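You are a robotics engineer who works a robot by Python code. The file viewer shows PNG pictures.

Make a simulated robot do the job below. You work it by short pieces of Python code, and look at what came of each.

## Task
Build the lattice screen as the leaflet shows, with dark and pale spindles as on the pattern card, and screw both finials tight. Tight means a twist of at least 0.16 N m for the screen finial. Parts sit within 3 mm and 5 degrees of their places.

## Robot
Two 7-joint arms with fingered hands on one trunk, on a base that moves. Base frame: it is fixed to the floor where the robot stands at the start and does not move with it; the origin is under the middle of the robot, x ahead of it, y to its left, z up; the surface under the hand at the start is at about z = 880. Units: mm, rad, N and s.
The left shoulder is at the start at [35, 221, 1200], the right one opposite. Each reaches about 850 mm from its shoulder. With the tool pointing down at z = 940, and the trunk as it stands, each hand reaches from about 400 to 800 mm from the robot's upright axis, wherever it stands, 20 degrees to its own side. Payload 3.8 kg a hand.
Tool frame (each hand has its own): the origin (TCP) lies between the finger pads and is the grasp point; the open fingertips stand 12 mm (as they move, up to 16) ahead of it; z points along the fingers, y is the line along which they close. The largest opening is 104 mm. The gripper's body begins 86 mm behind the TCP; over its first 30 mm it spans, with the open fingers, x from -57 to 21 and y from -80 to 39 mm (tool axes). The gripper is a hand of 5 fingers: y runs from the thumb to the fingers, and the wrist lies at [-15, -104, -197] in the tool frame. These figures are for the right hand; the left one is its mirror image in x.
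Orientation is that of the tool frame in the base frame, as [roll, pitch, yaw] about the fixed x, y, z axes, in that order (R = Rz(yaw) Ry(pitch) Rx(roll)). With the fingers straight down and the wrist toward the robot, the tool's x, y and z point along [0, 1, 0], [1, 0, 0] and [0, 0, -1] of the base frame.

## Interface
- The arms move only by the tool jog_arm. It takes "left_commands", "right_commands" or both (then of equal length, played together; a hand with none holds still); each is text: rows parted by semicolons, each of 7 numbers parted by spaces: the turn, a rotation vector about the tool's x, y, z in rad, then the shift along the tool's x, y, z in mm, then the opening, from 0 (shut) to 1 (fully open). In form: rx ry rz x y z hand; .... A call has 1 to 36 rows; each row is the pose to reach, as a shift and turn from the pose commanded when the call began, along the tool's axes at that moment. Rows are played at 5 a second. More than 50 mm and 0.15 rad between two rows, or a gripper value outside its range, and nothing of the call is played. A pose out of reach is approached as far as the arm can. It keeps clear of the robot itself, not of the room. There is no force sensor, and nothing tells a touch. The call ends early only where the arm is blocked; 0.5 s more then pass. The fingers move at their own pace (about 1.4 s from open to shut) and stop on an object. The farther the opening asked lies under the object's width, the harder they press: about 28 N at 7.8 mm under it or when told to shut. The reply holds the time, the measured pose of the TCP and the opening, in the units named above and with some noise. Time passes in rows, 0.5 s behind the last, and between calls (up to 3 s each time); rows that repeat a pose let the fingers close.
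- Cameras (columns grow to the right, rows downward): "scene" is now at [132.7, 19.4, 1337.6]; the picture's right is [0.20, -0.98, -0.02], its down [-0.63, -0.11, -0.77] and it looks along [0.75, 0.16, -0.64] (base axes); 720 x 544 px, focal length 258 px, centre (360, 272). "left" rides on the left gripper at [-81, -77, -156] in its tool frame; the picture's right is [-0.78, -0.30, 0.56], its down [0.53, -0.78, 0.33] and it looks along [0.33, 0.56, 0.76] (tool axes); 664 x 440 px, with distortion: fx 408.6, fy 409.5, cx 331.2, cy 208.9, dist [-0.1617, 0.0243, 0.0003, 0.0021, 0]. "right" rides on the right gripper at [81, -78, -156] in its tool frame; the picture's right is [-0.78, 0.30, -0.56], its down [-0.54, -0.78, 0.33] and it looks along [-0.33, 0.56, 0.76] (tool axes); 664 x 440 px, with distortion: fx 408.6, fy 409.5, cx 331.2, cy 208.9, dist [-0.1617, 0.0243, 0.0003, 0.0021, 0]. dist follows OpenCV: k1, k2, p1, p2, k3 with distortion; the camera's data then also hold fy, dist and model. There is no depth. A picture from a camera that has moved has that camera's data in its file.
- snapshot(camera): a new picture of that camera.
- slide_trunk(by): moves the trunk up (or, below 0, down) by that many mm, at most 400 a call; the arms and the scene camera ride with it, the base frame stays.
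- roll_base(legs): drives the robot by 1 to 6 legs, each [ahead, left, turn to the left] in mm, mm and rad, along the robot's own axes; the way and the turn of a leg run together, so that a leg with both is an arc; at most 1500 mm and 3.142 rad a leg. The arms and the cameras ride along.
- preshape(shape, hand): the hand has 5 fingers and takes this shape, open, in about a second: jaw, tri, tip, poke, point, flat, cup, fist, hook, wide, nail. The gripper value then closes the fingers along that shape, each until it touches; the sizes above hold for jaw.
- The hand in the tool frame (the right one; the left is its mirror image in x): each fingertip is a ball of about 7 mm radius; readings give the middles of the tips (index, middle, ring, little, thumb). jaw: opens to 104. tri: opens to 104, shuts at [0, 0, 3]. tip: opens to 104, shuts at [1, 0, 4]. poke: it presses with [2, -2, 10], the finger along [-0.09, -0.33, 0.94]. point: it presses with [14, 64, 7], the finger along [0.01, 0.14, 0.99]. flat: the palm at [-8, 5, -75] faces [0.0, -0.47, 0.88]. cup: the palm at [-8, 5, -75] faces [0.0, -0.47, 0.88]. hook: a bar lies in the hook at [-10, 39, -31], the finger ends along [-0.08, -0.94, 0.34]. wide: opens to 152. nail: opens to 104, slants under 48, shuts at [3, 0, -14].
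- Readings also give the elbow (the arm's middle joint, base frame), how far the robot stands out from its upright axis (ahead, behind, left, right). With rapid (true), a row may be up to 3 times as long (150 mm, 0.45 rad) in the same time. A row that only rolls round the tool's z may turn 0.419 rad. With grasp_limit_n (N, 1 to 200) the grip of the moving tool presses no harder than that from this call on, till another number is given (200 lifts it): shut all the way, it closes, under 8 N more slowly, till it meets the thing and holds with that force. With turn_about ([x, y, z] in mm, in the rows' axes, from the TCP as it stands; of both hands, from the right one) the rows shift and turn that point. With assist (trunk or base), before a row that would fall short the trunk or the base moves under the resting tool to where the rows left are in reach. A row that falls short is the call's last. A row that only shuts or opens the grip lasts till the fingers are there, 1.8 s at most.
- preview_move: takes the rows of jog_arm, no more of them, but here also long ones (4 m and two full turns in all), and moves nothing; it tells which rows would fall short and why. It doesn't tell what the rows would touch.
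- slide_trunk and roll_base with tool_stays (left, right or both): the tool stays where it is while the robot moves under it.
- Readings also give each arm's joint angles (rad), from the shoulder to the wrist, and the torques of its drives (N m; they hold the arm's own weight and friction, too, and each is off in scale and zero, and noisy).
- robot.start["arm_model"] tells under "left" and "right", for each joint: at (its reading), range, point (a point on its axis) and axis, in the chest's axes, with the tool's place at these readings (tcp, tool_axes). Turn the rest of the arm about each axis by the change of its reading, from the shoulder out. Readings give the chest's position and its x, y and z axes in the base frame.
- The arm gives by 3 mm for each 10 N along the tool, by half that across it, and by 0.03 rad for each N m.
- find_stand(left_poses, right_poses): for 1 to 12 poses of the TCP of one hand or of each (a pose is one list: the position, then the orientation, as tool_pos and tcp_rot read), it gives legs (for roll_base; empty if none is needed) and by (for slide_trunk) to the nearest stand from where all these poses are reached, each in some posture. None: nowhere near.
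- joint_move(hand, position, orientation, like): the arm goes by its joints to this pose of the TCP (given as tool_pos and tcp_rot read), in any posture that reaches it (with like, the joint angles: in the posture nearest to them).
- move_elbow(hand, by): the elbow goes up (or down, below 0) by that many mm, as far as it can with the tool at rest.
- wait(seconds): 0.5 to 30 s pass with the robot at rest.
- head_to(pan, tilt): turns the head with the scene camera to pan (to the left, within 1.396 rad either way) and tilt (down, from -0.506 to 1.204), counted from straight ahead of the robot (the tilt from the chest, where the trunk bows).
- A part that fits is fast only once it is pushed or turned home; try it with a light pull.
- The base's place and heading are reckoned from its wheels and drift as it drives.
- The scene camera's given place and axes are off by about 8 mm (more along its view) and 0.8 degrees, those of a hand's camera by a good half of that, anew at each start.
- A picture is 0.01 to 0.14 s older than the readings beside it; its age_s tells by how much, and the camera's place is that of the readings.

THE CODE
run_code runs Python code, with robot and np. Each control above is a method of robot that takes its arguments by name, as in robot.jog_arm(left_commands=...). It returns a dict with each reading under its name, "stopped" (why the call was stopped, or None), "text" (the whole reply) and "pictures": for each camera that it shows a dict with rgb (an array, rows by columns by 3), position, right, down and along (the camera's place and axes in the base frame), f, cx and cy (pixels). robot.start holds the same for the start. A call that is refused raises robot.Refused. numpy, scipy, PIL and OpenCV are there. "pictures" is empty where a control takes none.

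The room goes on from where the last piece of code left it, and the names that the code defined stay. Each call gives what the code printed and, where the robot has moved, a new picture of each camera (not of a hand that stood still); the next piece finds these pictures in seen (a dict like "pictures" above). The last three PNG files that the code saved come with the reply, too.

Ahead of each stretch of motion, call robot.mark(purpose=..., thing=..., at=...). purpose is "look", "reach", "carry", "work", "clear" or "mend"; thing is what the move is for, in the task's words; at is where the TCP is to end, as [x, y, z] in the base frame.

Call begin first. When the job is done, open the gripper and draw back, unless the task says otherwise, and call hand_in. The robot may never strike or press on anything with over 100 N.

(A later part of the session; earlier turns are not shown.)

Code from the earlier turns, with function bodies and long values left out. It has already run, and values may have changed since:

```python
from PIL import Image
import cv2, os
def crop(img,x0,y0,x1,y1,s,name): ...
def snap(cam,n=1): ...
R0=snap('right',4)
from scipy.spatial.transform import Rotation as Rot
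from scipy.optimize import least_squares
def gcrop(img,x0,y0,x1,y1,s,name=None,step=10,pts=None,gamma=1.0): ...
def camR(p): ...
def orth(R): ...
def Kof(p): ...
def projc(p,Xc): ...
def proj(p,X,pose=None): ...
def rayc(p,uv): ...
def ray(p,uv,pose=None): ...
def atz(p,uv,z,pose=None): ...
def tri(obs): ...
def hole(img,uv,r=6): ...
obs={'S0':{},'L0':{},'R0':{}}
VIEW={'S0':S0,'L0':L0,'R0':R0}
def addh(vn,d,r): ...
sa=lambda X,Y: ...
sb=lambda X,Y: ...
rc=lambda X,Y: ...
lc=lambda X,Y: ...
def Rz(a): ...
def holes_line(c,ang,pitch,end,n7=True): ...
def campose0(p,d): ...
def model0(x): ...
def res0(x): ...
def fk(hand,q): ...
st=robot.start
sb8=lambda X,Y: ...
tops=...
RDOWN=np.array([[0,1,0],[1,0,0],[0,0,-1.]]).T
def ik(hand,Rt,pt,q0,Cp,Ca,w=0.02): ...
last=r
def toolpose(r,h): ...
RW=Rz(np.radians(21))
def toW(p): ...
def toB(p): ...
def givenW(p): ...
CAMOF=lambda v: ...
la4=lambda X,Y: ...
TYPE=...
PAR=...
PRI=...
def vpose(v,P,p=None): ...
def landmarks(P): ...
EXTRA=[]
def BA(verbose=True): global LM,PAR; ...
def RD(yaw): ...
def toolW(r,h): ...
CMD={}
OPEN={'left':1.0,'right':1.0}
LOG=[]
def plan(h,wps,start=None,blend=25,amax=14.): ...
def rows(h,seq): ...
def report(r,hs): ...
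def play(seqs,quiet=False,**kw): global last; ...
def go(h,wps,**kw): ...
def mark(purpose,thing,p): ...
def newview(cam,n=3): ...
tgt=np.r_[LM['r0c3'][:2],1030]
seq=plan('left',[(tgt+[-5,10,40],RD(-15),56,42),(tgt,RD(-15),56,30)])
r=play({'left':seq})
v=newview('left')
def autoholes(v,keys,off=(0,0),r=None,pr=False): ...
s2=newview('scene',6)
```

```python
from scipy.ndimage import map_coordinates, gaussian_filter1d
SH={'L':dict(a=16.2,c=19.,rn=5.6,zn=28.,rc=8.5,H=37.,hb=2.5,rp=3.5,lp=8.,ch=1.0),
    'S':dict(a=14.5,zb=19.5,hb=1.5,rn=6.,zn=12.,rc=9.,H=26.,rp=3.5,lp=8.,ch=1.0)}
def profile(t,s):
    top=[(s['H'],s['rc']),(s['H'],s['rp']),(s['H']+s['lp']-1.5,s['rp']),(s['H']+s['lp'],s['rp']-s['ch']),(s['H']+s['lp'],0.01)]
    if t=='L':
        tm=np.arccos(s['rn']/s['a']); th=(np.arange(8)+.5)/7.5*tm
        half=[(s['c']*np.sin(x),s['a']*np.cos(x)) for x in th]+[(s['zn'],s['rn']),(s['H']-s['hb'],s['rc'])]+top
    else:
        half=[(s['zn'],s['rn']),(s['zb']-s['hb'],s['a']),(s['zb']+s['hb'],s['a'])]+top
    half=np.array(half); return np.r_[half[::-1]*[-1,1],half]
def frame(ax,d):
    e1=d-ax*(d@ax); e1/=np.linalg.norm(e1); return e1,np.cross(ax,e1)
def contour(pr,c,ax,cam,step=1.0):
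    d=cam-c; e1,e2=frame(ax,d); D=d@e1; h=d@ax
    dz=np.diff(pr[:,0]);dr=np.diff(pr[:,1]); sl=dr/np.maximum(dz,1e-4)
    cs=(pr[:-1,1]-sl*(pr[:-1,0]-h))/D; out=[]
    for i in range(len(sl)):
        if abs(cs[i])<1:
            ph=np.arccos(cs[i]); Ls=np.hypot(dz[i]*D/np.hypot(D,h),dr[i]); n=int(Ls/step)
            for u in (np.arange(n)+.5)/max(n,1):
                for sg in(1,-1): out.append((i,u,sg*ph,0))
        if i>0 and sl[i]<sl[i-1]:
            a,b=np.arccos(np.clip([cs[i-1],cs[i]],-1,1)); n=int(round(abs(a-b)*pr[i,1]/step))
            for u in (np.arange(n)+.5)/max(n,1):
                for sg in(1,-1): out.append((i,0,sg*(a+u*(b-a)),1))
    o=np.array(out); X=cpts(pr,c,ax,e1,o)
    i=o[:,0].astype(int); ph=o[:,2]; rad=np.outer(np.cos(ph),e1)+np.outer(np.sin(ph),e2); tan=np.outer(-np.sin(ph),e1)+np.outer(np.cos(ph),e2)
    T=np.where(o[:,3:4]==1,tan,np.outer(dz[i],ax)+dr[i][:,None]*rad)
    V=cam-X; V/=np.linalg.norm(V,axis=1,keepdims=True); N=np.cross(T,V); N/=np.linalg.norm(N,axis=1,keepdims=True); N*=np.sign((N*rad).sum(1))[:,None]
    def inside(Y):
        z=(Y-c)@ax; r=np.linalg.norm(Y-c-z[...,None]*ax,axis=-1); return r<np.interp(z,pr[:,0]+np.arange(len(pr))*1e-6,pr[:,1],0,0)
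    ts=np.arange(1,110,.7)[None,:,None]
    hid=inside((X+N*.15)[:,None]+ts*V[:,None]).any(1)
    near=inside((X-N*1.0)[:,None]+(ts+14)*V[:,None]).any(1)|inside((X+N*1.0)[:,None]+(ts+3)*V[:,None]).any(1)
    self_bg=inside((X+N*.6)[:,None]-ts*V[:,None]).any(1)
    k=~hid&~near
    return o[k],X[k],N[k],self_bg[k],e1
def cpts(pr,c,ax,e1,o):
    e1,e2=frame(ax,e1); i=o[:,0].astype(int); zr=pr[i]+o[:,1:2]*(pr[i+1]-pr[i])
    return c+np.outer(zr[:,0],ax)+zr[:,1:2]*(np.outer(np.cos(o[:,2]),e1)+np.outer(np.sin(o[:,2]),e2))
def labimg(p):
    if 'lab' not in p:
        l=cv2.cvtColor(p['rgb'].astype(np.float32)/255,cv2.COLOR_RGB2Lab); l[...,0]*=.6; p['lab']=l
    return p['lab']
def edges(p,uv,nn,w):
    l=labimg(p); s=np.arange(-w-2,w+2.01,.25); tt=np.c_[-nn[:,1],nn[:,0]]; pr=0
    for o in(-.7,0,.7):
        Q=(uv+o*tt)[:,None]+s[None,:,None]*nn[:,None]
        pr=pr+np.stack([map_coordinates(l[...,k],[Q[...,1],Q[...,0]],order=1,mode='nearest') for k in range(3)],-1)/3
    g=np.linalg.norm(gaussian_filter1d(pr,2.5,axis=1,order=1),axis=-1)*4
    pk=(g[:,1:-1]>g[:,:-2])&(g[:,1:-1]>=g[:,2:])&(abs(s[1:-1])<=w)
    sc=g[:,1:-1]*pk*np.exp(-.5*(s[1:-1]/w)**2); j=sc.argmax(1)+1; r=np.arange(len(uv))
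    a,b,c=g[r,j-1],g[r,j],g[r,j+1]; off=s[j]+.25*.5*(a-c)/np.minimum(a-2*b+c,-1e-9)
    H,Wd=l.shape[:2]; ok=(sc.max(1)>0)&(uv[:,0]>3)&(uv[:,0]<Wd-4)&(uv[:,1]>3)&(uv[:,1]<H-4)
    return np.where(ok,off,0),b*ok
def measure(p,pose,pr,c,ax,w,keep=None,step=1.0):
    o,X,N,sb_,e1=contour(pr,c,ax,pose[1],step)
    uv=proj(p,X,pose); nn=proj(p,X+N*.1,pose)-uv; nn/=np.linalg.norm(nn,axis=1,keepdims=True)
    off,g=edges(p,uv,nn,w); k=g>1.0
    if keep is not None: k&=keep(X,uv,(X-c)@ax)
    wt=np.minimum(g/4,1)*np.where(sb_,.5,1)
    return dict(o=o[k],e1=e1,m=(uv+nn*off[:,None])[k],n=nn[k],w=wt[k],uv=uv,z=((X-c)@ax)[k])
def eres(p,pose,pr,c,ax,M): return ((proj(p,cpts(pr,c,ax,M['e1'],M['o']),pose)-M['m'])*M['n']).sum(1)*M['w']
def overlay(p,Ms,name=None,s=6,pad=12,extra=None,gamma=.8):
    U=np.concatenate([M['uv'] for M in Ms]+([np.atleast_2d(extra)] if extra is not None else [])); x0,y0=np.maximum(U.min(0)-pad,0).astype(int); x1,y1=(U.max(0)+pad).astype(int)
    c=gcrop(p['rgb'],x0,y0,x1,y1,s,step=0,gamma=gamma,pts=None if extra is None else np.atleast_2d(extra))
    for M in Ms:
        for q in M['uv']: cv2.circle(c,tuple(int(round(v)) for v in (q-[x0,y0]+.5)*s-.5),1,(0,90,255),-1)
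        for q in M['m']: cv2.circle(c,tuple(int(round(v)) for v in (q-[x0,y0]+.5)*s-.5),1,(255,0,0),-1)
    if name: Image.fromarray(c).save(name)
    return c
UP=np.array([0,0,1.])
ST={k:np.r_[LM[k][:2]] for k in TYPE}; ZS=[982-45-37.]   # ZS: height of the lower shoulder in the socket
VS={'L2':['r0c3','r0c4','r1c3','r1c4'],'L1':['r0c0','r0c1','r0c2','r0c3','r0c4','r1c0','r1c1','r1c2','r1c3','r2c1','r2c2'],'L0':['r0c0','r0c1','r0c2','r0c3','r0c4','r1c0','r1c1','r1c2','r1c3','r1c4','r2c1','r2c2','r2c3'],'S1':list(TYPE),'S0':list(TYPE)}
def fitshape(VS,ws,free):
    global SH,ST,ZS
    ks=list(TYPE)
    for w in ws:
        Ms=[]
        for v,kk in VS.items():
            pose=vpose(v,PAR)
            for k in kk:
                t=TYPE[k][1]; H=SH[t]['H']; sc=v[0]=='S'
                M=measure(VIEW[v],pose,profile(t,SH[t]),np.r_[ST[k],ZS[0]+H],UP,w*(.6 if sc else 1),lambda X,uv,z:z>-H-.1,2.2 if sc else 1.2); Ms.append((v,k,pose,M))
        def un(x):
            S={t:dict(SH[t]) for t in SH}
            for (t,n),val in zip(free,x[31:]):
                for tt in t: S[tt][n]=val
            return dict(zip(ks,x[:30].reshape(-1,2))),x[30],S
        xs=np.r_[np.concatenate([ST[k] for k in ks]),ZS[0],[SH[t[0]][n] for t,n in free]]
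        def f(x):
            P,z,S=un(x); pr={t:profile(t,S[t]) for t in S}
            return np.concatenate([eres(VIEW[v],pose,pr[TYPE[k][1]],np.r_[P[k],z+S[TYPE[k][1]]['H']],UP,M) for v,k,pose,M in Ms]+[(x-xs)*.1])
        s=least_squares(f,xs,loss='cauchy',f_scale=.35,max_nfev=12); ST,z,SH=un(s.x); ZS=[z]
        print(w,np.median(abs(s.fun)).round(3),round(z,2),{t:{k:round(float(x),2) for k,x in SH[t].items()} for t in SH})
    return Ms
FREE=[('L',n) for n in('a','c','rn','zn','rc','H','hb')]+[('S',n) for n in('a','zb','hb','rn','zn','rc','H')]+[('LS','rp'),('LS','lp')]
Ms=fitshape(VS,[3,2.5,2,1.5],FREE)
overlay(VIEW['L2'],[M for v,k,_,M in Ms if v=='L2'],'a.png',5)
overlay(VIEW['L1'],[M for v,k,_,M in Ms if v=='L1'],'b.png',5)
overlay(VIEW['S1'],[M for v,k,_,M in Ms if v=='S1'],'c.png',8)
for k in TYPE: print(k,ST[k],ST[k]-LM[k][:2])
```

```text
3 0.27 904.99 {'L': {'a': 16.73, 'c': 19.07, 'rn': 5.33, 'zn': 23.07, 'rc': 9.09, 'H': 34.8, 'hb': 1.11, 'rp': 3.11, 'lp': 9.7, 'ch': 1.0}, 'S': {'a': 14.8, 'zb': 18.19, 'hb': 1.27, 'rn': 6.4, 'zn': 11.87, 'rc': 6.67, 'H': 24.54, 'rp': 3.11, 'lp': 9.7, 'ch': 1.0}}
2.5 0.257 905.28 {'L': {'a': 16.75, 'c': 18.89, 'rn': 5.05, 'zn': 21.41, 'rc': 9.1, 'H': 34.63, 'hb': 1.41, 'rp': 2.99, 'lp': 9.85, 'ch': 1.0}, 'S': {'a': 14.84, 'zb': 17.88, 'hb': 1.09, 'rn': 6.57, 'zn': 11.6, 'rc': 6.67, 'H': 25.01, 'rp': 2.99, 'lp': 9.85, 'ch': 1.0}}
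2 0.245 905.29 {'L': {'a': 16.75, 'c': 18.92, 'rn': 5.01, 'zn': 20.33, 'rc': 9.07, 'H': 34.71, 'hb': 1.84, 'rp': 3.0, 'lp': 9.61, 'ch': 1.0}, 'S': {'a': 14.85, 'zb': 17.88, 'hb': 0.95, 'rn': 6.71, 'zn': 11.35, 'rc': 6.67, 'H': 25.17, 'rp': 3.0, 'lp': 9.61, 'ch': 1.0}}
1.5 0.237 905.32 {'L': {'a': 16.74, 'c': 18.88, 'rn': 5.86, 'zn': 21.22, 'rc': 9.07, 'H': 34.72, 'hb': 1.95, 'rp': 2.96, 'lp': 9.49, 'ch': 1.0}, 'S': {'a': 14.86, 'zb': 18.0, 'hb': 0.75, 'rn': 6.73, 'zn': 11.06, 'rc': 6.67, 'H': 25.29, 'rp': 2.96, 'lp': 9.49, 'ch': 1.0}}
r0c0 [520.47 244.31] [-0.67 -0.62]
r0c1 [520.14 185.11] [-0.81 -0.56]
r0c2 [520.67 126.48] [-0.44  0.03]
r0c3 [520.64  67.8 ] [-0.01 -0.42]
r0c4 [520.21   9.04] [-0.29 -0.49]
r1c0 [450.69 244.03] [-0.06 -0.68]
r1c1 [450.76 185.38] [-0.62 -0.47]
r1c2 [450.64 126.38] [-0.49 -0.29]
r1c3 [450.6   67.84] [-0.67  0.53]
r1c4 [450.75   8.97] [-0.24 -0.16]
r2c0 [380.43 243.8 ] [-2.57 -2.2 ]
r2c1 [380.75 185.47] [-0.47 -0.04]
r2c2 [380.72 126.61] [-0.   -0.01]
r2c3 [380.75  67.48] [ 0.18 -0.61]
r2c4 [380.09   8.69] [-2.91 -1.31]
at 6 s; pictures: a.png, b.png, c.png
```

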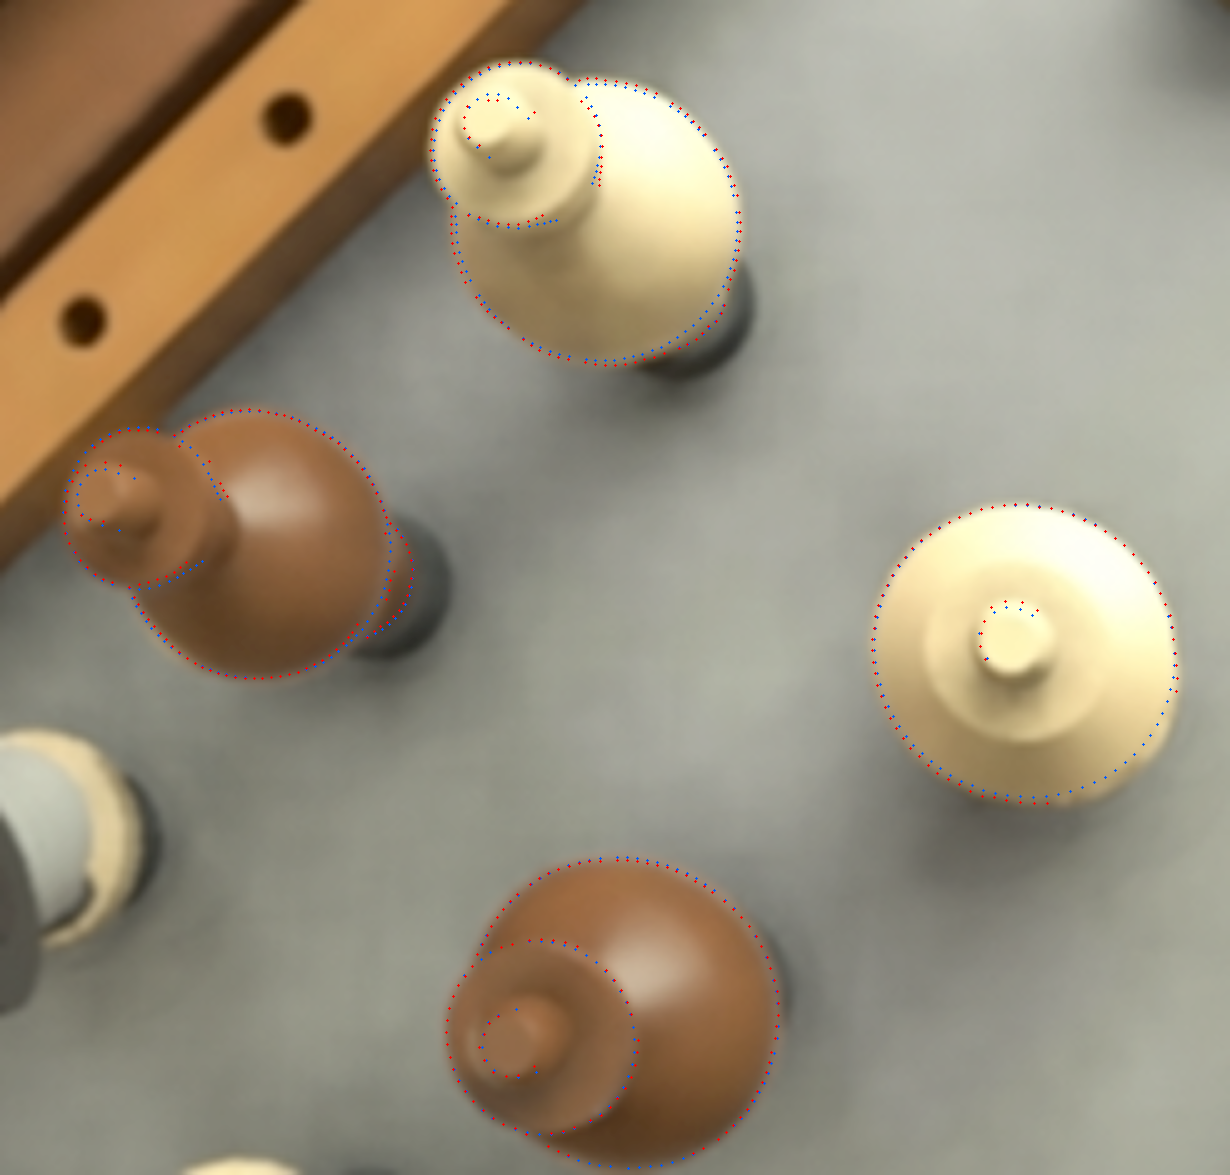

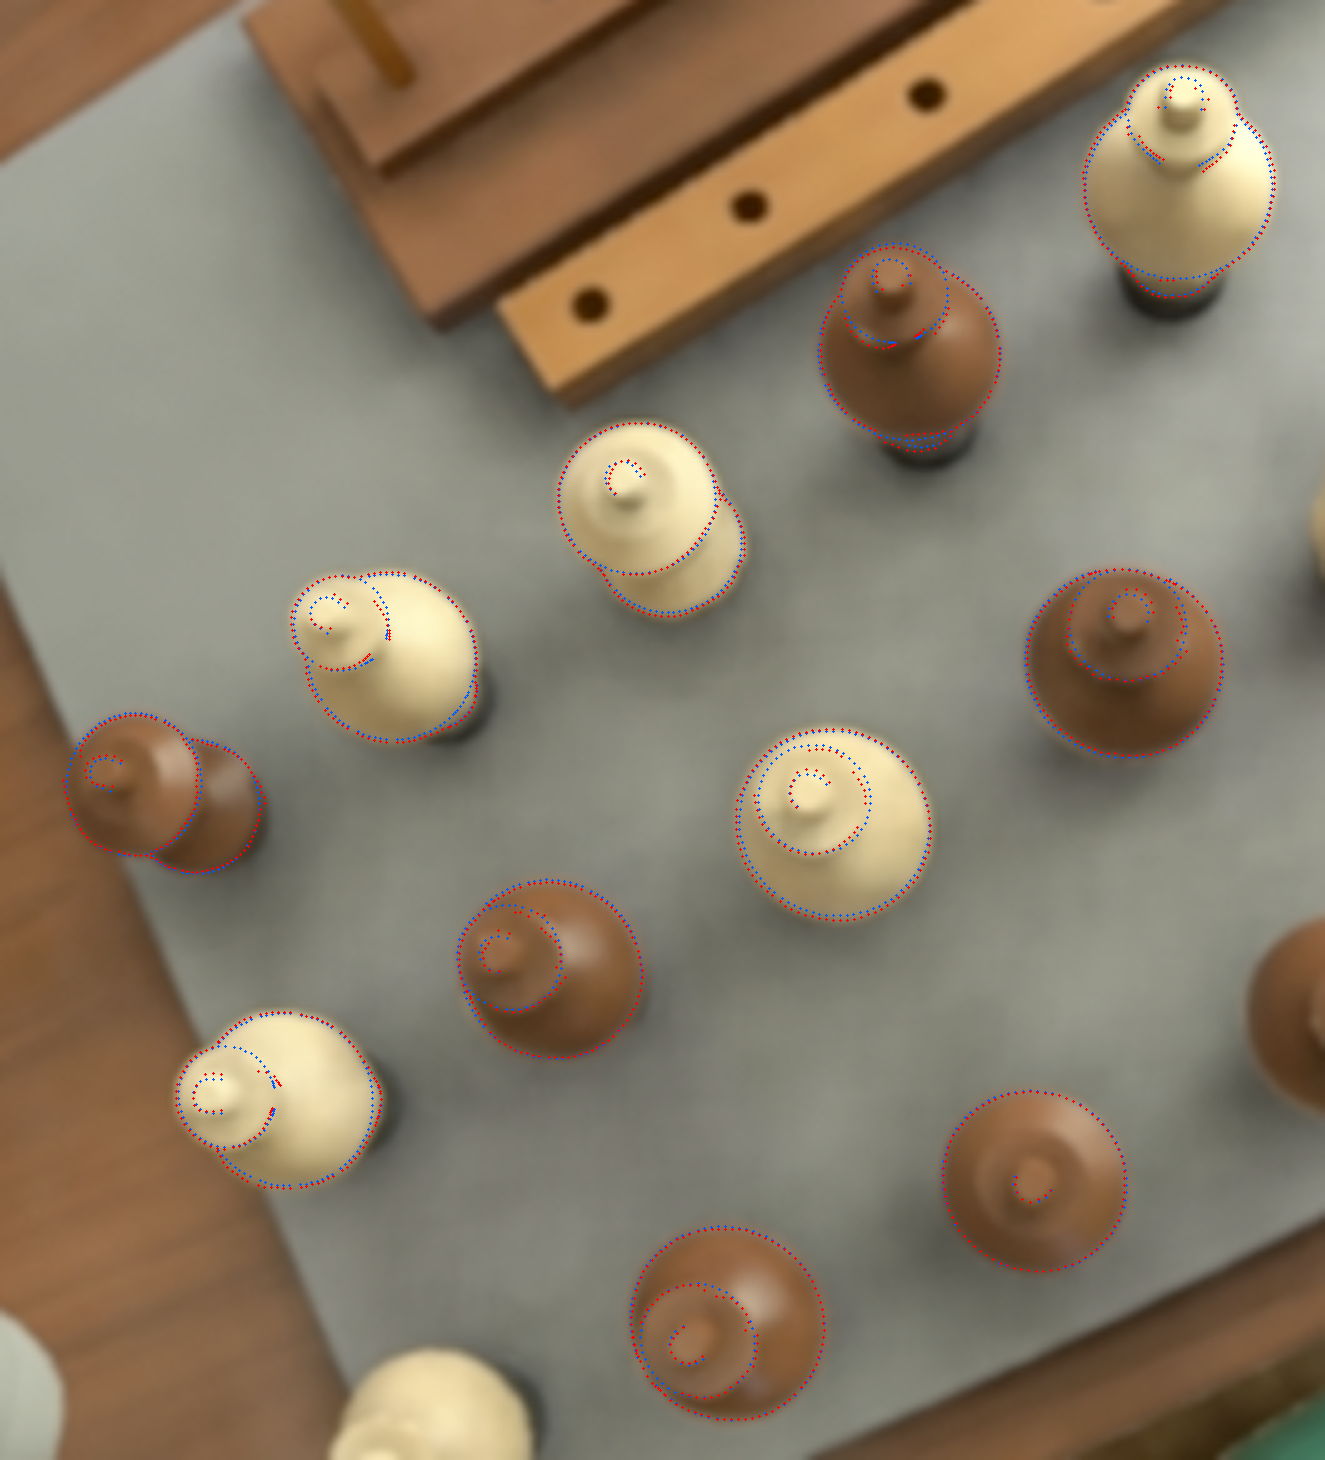

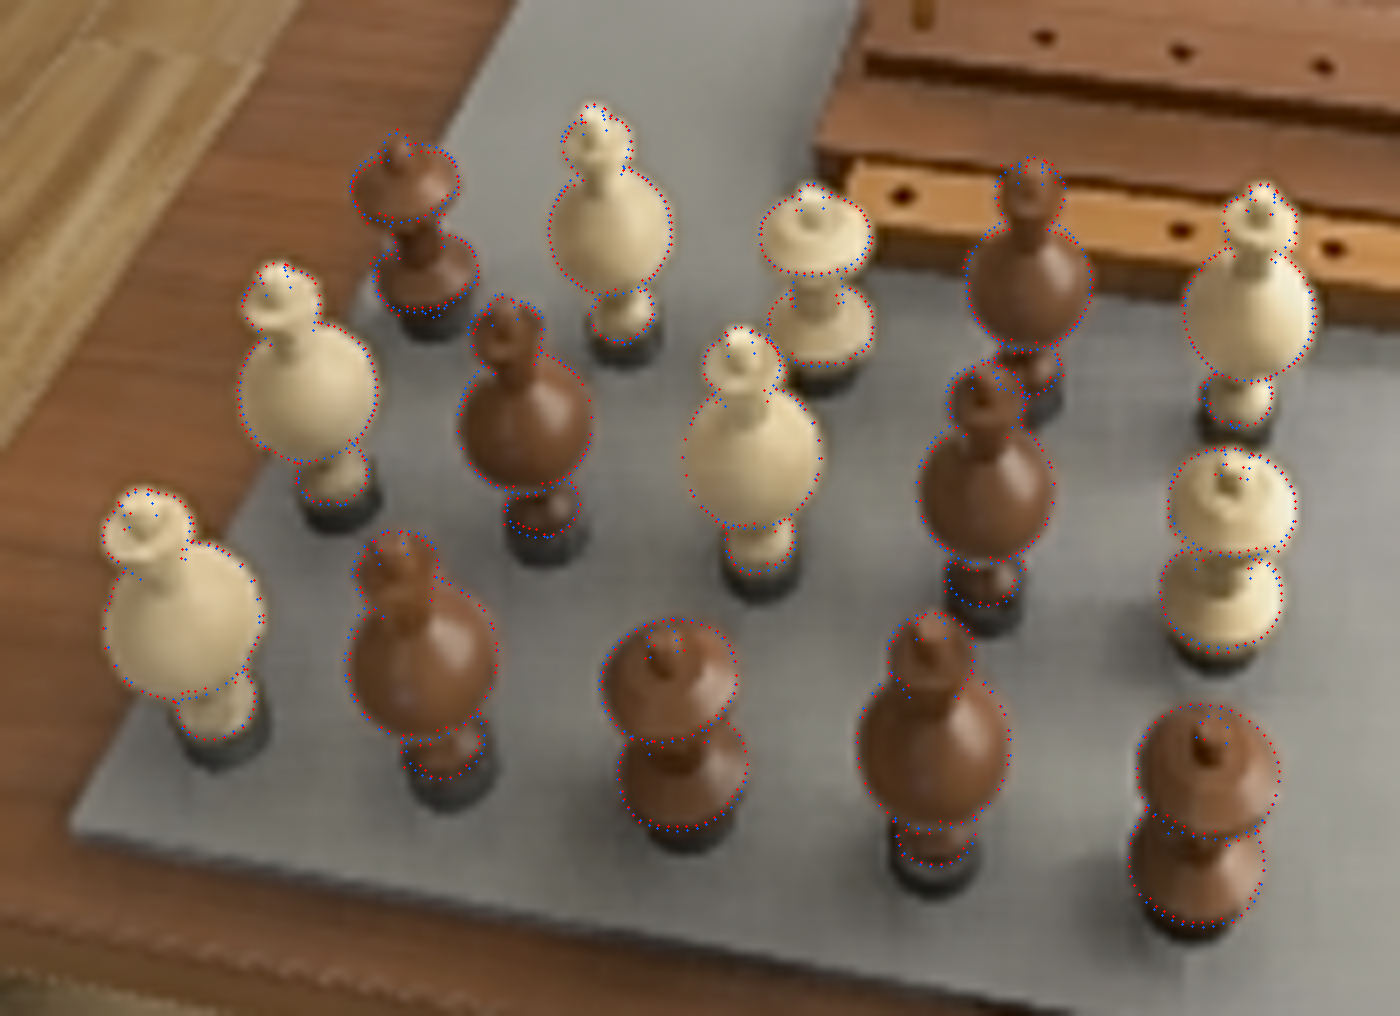

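```python
def mount_samples(h):
    c=h[0].upper(); out=[]
    for v,p in VIEW.items():
        if v[0]==c:
            rr=p.get('read') or (st if v[1:]=='0' else READ1)
            R,t=toolpose(rr,h); out.append(np.r_[(p['position']-t)@R,Rot.from_matrix(R.T@orth(camR(p))).as_rotvec()])
    return np.array(out)
READ1={'left_tool_pos':[463.9,208.9,1197.9],'left_tcp_rot':[3.14,0,1.932],'right_tool_pos':[665.1,-154.5,1218.1],'right_tcp_rot':[3.141,0,1.931],
 'left_fingertips':[[-9.1,58.6,2.9],[9.6,59.2,4.1],[25.4,-7,-54.3],[37.6,-8.1,-62.3],[-.2,-60,2]],'right_fingertips':[[9.8,56.7,3.6],[-8.8,59.5,3.6],[-24.7,-7.1,-50.5],[-36.9,-9,-56.6],[-.3,-58.6,2]]}
VIEW['L1']['read']=VIEW['R1']['read']=VIEW['S1']['read']=READ1
np.set_printoptions(precision=3); print(mount_samples('left'));print(mount_samples('right')); np.set_printoptions(precision=2)
def circ(p,pose,c,rad):
    d=c-pose[1]; d/=np.linalg.norm(d); e1,e2=frame(d,np.array([.3,.2,1.])); a=np.linspace(0,6.28,40)
    return proj(p,c+rad*(np.outer(np.cos(a),e1)+np.outer(np.sin(a),e2)),pose)
def showtips(v,h,s,pad=14):
    p=VIEW[v]; R,t=toolW(p['read'],h); T=np.array(p['read'][h+'_fingertips'])@R.T+t; pose=vpose(v,PAR)
    return overlay(p,[dict(uv=circ(p,pose,c,7),m=[]) for c in T[[0,1,4]]],None,s,pad,gamma=.7)
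def tile(ims,name,cols=None):
    cols=cols or len(ims); H=max(i.shape[0] for i in ims); rws=[]
    for j in range(0,len(ims),cols):
        g=ims[j:j+cols]; H=max(i.shape[0] for i in g); rws.append(np.concatenate([np.pad(i,((0,H-i.shape[0]),(0,4),(0,0))) for i in g],1))
    Wd=max(x.shape[1] for x in rws); Image.fromarray(np.concatenate([np.pad(x,((0,4),(0,Wd-x.shape[1]),(0,0))) for x in rws],0)).save(name)
tile([showtips('L2','left',5),showtips('L1','left',4),showtips('R2','right',4)],'a.png')
tile([showtips('S2','left',12),showtips('S1','left',9),showtips('S2','right',9)],'b.png')
```

```text
[[ -83.04   -78.025 -155.463   -0.674   -0.669   -2.507]
 [ -82.592  -78.525 -154.525   -0.674   -0.669   -2.506]
 [ -80.511  -76.977 -155.743   -0.67    -0.671   -2.508]]
[[  81.392  -76.111 -154.345   -0.675    0.671    2.508]
 [  81.195  -76.184 -155.345   -0.671    0.671    2.507]
 [  81.348  -76.022 -155.445   -0.672    0.67     2.508]]
at 6 s; pictures: a.png
```

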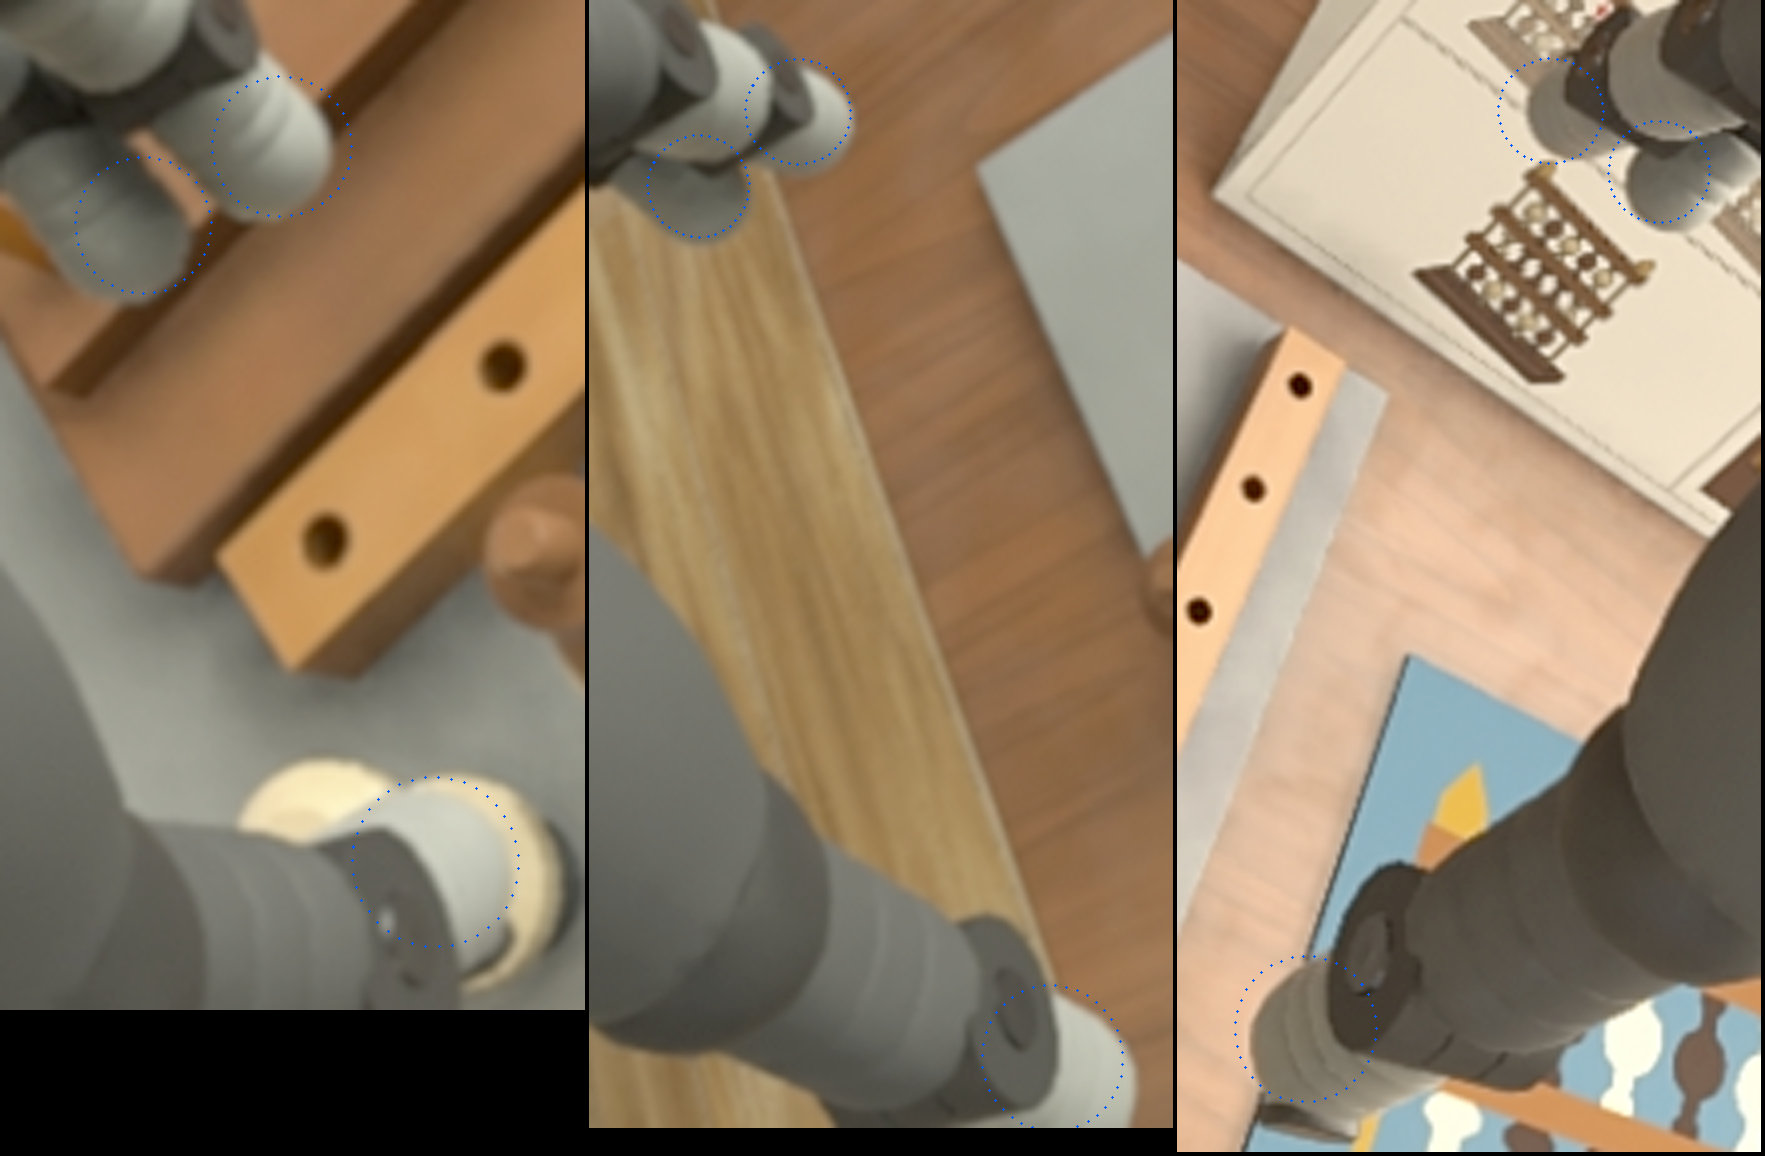

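View /workdir/runs/start0/b.png

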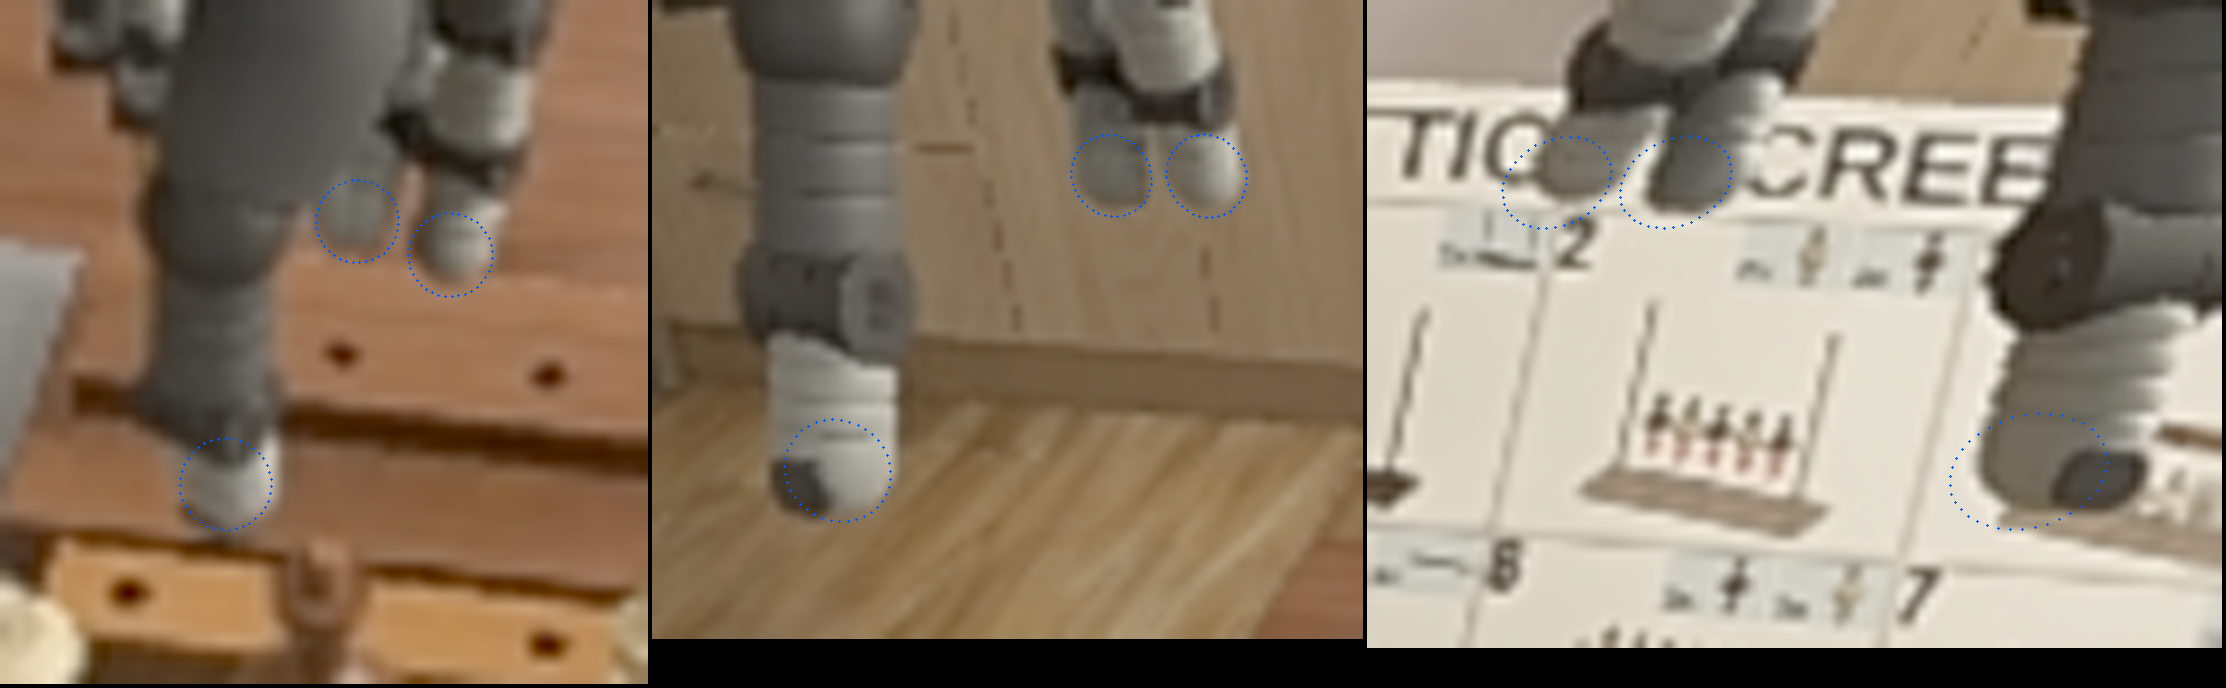

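```python
MNT={'left':(Rot.from_rotvec([-.6727,-.6700,-2.5072]).as_matrix(),np.array([-81.2,-77.5,-155.7])),'right':(Rot.from_rotvec([-.6727,.6700,2.5072]).as_matrix(),np.array([81.2,-77.5,-155.7]))}
def toolcam(p,h):
    Rc,tc=givenW(p); R=Rc@MNT[h][0].T; return R,tc-R@MNT[h][1]
def actual(h,p=None):
    return toolcam(p if p is not None else last['pictures'][h],h)
print(last['pictures'].keys())
def cmdfor(h,pt,Rt,p=None):
    """commanded pose that should give the true pose (pt,Rt), from the present offset"""
    R,t=actual(h,p); Rc,tc=CMD[h]
    return np.asarray(pt)+(tc-t), Rc@R.T@Rt
def rep2(h,p=None):
    R,t=actual(h,p); print(h,'true',t,'true-cmd',t-CMD[h][1],np.degrees(Rot.from_matrix(R@CMD[h][0].T).as_rotvec()),'tilt/yaw',np.degrees(Rot.from_matrix(R@RDOWN.T).as_rotvec()))
rep2('left')
g=np.r_[ST['r0c3'],ZS[0]+SH['L']['H']+2.5]
pc,Rc=cmdfor('left',g,RD(-15))
r=go('left',[(pc+[0,0,55],Rc,50,25),(pc,Rc,50,18)])
rep2('left'); print(r['left_fingertips'])
v=newview('left'); s_=newview('scene',4); r_=newview('right')
def showmodel(v,t,c,ax,s=6,extra=None,w=2,pad=25):
    p=VIEW[v]; M=measure(p,vpose(v,PAR),profile(t,SH[t]),c,ax,w); return overlay(p,[M],None,s,pad,extra)
c=np.r_[ST['r0c3'],ZS[0]+SH['L']['H']]
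tile([showmodel(v,'L',c,UP,6),showmodel(s_,'L',c,UP,10,pad=20)],'a.png')
```

```text
dict_keys([])
Traceback (most recent call last):
  File "code18", line 14, in <module>
    rep2('left')
    ~~~~^^^^^^^^
  File "code18", line 13, in rep2
    R,t=actual(h,p); print(h,'true',t,'true-cmd',t-CMD[h][1],np.degrees(Rot.from_matrix(R@CMD[h][0].T).as_rotvec()),'tilt/yaw',np.degrees(Rot.from_matrix(R@RDOWN.T).as_rotvec()))
        ~~~~~~^^^^^
  File "code18", line 6, in actual
    return toolcam(p if p is not None else last['pictures'][h],h)
                                           ~~~~~~~~~~~~~~~~^^^
KeyError: 'left'
at 6 s; pictures: none, as the robot has not moved
```

```python
def actual(h,p=None):
    return toolcam(p if p is not None else robot.snapshot(camera=h)['pictures'][h],h)
rep2('left')
g=np.r_[ST['r0c3'],ZS[0]+SH['L']['H']+2.5]
pc,Rc=cmdfor('left',g,RD(-15))
r=go('left',[(pc+[0,0,55],Rc,50,25),(pc,Rc,50,18)])
rep2('left'); print(r['left_fingertips'])
v=newview('left'); s_=newview('scene',4); r_=newview('right')
def showmodel(v,t,c,ax,s=6,extra=None,w=2,pad=25):
    p=VIEW[v]; M=measure(p,vpose(v,PAR),profile(t,SH[t]),c,ax,w); return overlay(p,[M],None,s,pad,extra)
c=np.r_[ST['r0c3'],ZS[0]+SH['L']['H']]
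tile([showmodel(v,'L',c,UP,6),showmodel(s_,'L',c,UP,10,pad=20)],'a.png')
```

```text
left true [ 519.64   68.28 1030.08] true-cmd [-0.41 -0.69  0.08] [ 0.06  0.11 -0.2 ] tilt/yaw [  0.05   0.12 -15.2 ]
left at [520.12  68.02 942.5 ] err [-0.92 -0.46  0.04] rot [ 0.36 -0.12  0.12] w 49.6 q [ 1.12  0.7  -1.14  1.92  0.72 -1.33  0.85]
left true [521.27  65.98 942.73] true-cmd [ 0.23 -2.5   0.27] [ 0.3  -0.24  0.14] tilt/yaw [  0.29  -0.31 -14.66]
[[-9.5, 32.4, 4.5], [9.8, 31.7, 3.0], [24.9, -6.7, -55.3], [35.8, -8.4, -61.7], [-0.2, -33.1, 3.4]]
at 8 s; pictures: scene, left, a.png
```

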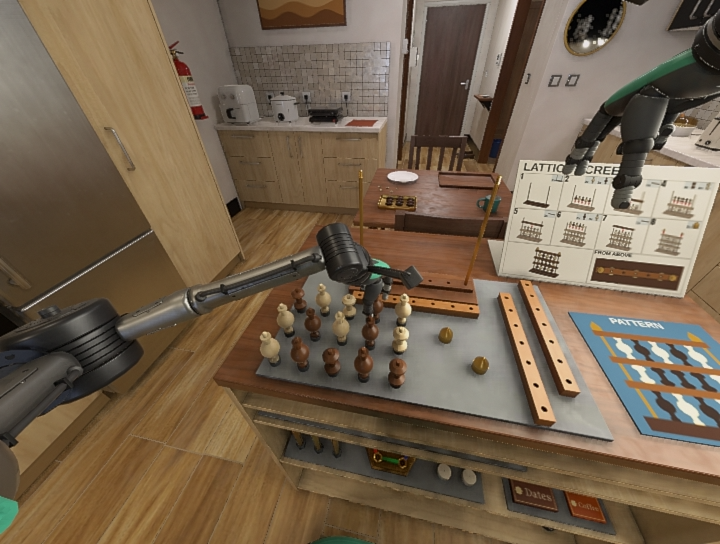

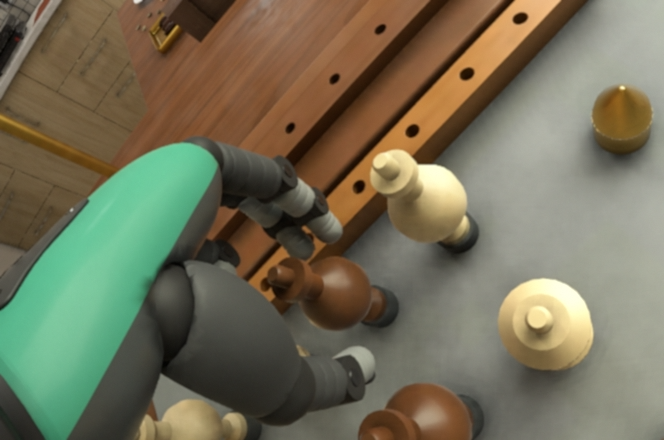

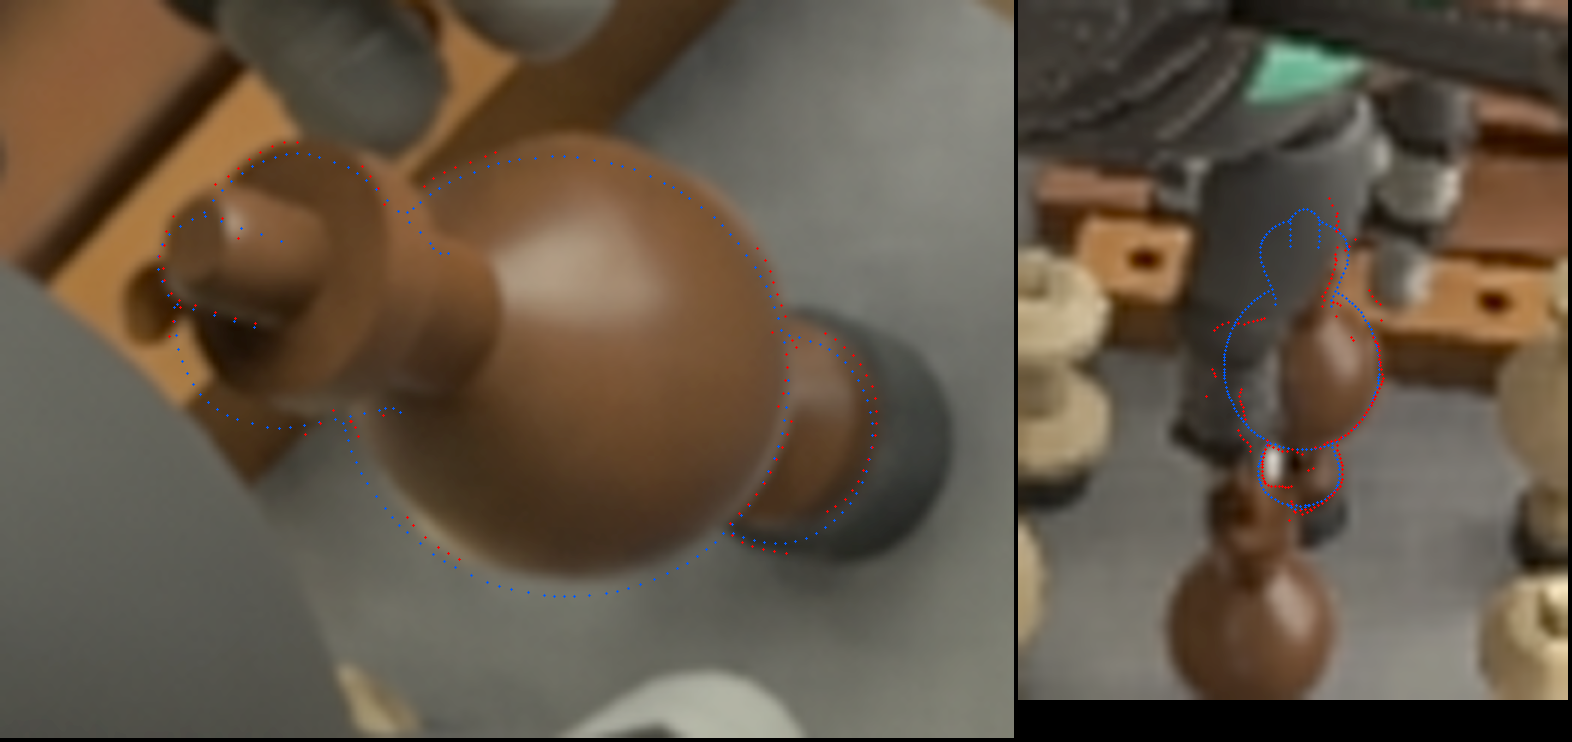

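```python
def edges(p,uv,nn,w):
    l=labimg(p)
    if 'lin' not in p: p['lin']=(p['rgb'].astype(np.float32)/255)**2.2
    s=np.arange(-w-2,w+2.01,.25); tt=np.c_[-nn[:,1],nn[:,0]]
    def samp(im):
        pr=0
        for o in(-.7,0,.7):
            Q=(uv+o*tt)[:,None]+s[None,:,None]*nn[:,None]
            pr=pr+np.stack([map_coordinates(im[...,k],[Q[...,1],Q[...,0]],order=1,mode='nearest') for k in range(3)],-1)/3
        return pr
    g=np.linalg.norm(gaussian_filter1d(samp(l),2.5,axis=1,order=1),axis=-1)*4
    pk=(g[:,1:-1]>g[:,:-2])&(g[:,1:-1]>=g[:,2:])&(abs(s[1:-1])<=w)
    sc=g[:,1:-1]*pk*np.exp(-.5*(s[1:-1]/w)**2); j=sc.argmax(1)+1; r=np.arange(len(uv)); b0=g[r,j]
    g2=np.linalg.norm(gaussian_filter1d(samp(p['lin']),2.5,axis=1,order=1),axis=-1)
    pk2=(g2[:,1:-1]>g2[:,:-2])&(g2[:,1:-1]>=g2[:,2:])&(abs(s[None,1:-1]-s[j][:,None])<=1.01)
    j2=(g2[:,1:-1]*pk2).argmax(1)+1; has=pk2.any(1); G=np.where(has[:,None],g2,g); j=np.where(has,j2,j)
    a,b,c=G[r,j-1],G[r,j],G[r,j+1]; off=s[j]+.25*.5*(a-c)/np.minimum(a-2*b+c,-1e-12)
    H,Wd=l.shape[:2]; ok=(sc.max(1)>0)&(uv[:,0]>3)&(uv[:,0]<Wd-4)&(uv[:,1]>3)&(uv[:,1]<H-4)
    return np.where(ok,off,0),b0*ok*np.where(has,1,.5)
for v in obs:
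    for k in TYPE: obs[v].pop(k,None)
autoholes('L3',['A3','A4','A5','A6','b3','b4','b5'],off=(0,-2),pr=True)
for k in TYPE: PAR[k]=ST[k].copy(); PRI[k]=(ST[k].copy(),np.array([5.,5]))
SHK=[('L',n) for n in('a','c','rn','zn','rc','H','hb')]+[('S',n) for n in('a','zb','hb','rn','zn','rc','H')]+[('LS','rp'),('LS','lp')]
SH['S']['rc']=9.; SH['L']['zn']=27.; SH['L']['rn']=5.8
for t in SH: SH[t].update(rp=3.3,lp=8.5)
PAR['sh']=np.array([SH[t[0]][n] for t,n in SHK]); PRI['sh']=(PAR['sh'].copy(),np.array([1,1,.3,1,.5,1,.5, 1,1,.3,.5,1,.2,1,.3,.5]))
PAR['z'][3]=ZS[0]; PRI['z']=(PAR['z'].copy(),np.array([50,50,50,50,1.]))
def shapes(P):
    S={t:dict(SH[t]) for t in SH}
    for (t,n),val in zip(SHK,P['sh']):
        for tt in t: S[tt][n]=float(val)
    return S
VS['L3']=['r0c3','r0c4','r1c4']
MS={}
def remeasure(vs,w):
    for v in vs:
        pose=vpose(v,PAR); sc=v[0]=='S'; MS[v]=[]
        for k in VS[v]:
            t=TYPE[k][1]; H=SH[t]['H']
            MS[v].append((k,measure(VIEW[v],pose,profile(t,SH[t]),np.r_[PAR[k],PAR['z'][3]+H],UP,w*(.6 if sc else 1),lambda X,uv,z:z>-H-.1,3.5 if sc else 2.)))
VSIG=np.r_[[.003]*3,[1.]*3]
def BA(verbose=True,nfev=8):
    global PAR,LM,SH,SD
    for v in set(obs)|set(MS):
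        obs.setdefault(v,{})
        if 'v'+v not in PAR: PAR['v'+v]=np.zeros(6)
        PRI['v'+v]=(np.zeros(6),VSIG)
    keys=list(PAR); sz=np.cumsum([0]+[len(PAR[k]) for k in keys])
    un=lambda x:{k:x[sz[i]:sz[i+1]] for i,k in enumerate(keys)}
    def fv(v,P,pts,prs,S):
        pose=vpose(v,P); r=[np.zeros(0)]; o=obs[v]
        if o:
            ks=list(o); e=proj(VIEW[v],np.array([pts[k] for k in ks]),pose)-np.array([o[k] for k in ks])
            r.append((e/np.array([.12 if k[0] in 'ABCb' else .45 for k in ks])[:,None]).ravel())
        for k,M in MS.get(v,[]):
            t=TYPE[k][1]; e=eres(VIEW[v],pose,prs[t],np.r_[P[k],P['z'][3]+S[t]['H']],UP,M)
            r.append(np.sign(e)*np.sqrt(np.log1p((e/.4)**2))*.5)
        return np.concatenate(r)
    vs=list(obs)
    def parts(x,only=None,base=None):
        P=un(x); pts=landmarks(P); S=shapes(P); prs={t:profile(t,S[t]) for t in S}
        return [fv(v,P,pts,prs,S) if only is None or v in only else base[i] for i,v in enumerate(vs)]+[np.concatenate([(P[k]-m)/s_ for k,(m,s_) in PRI.items()]+[g(P) for g in EXTRA])]
    def jac(x):
        b=parts(x); f0=np.concatenate(b); J=np.zeros((len(f0),len(x)))
        for i,k in enumerate(keys):
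            only=[k[1:]] if k[0]=='v' else [v for v in vs if v[0]==k[1]] if k[0]=='m' else [v for v in vs if any(kk==k for kk,_ in MS.get(v,[]))] if k in TYPE else None
            for j in range(sz[i],sz[i+1]):
                y=x.copy(); y[j]+=1e-5; J[:,j]=(np.concatenate(parts(y,only,b))-f0)/1e-5
        return J
    s=least_squares(lambda x:np.concatenate(parts(x)),np.concatenate([PAR[k] for k in keys]),jac,x_scale='jac',loss='soft_l1',f_scale=3,max_nfev=nfev)
    PAR=un(s.x); LM=landmarks(PAR); SH=shapes(PAR); SD=sd=un(np.sqrt(np.diag(np.linalg.pinv(s.jac.T@s.jac))))
    if verbose:
        print('cost',round(s.cost,1),len(s.fun),{t:{k:round(x,2) for k,x in SH[t].items()} for t in SH})
        for k in ('mS','mL','mR'): print(k,np.degrees(PAR[k][:3]),PAR[k][3:],'sd',np.degrees(sd[k][:3]),sd[k][3:])
        for k in ('odo','pe','z','A','B','C','b'): print(k,PAR[k],'sd',sd[k], np.degrees(PAR[k][2]).round(2) if k in 'ABCb' else '')
        for v,e in zip(vs,parts(s.x)): print(v,'rms',np.sqrt((e**2).mean()).round(2),'dv',np.degrees(PAR['v'+v][:3]),PAR['v'+v][3:])
import time; t0=time.time()
remeasure([v for v in VS if v!='L3'],2); PAR['vL3']=np.zeros(6); remeasure(['L3'],5); BA(False)
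remeasure(VS,2); BA(False); remeasure(VS,1.5); BA(); print(time.time()-t0)
overlay(VIEW['L3'],[M for k,M in MS['L3']],'a.png',5)
```

```text
L3 A3 [412.05 130.5 ] [ 0.24 -0.38] 12.9 7.14
L3 A4 [466.55  73.54] [-0.02 -0.18] 13.1 6.99
L3 A5 [519.77  17.93] [-0.32  0.07] 12.8 6.59
numpy/_core/fromnumeric.py:3860: RuntimeWarning: Mean of empty slice.
  return _methods._mean(a, axis=axis, dtype=dtype,
numpy/_core/_methods.py:144: RuntimeWarning: invalid value encountered in scalar divide
  ret = ret.dtype.type(ret / rcount)
Traceback (most recent call last):
  File "code20", line 23, in <module>
    autoholes('L3',['A3','A4','A5','A6','b3','b4','b5'],off=(0,-2),pr=True)
    ~~~~~~~~~^^^^^^^^^^^^^^^^^^^^^^^^^^^^^^^^^^^^^^^^^^^^^^^^^^^^^^^^^^^^^^
  File "code15", line 7, in autoholes
    c,dia=hole(p['rgb'],uv,rr); obs[v][k]=c
          ~~~~^^^^^^^^^^^^^^^^
  File "code5", line 41, in hole
    bg=np.median(w[(dd>r-1.5)&(dd<=r+.5)]); mn=w[dd<r-1].min()
                                               ~~~~~~~~~~~~~^^
ValueError: zero-size array to reduction operation minimum which has no identity
at 8 s; pictures: none, as the robot has not moved
```

```python
import linecache
src=''.join(linecache.getlines('code20')); print(len(src))
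exec(src.replace("['A3','A4','A5','A6','b3','b4','b5']","['A3','A4','A5','b3','b4','b5']"),globals())
```

```text
4967
L3 A3 [412.05 130.5 ] [ 0.24 -0.38] 12.9 7.14
L3 A4 [466.55  73.54] [-0.02 -0.18] 13.1 6.99
L3 A5 [519.77  17.93] [-0.32  0.07] 12.8 6.59
L3 b3 [334.18  78.43] [0.52 0.07] 9.5 6.13
L3 b4 [379.94  28.86] [0.24 0.33] 9.7 6.06
Traceback (most recent call last):
  File "code21", line 4, in <module>
    exec(src.replace("['A3','A4','A5','A6','b3','b4','b5']","['A3','A4','A5','b3','b4','b5']"),globals())
    ~~~~^^^^^^^^^^^^^^^^^^^^^^^^^^^^^^^^^^^^^^^^^^^^^^^^^^^^^^^^^^^^^^^^^^^^^^^^^^^^^^^^^^^^^^^^^^^^^^^^^
  File "code15", line 7, in autoholes
    c,dia=hole(p['rgb'],uv,rr); obs[v][k]=c
          ~~~~^^^^^^^^^^^^^^^^
  File "code5", line 41, in hole
    bg=np.median(w[(dd>r-1.5)&(dd<=r+.5)]); mn=w[dd<r-1].min()
                                               ~~~~~~~~~~~~~^^
ValueError: zero-size array to reduction operation minimum which has no identity
at 8 s; pictures: none, as the robot has not moved
```

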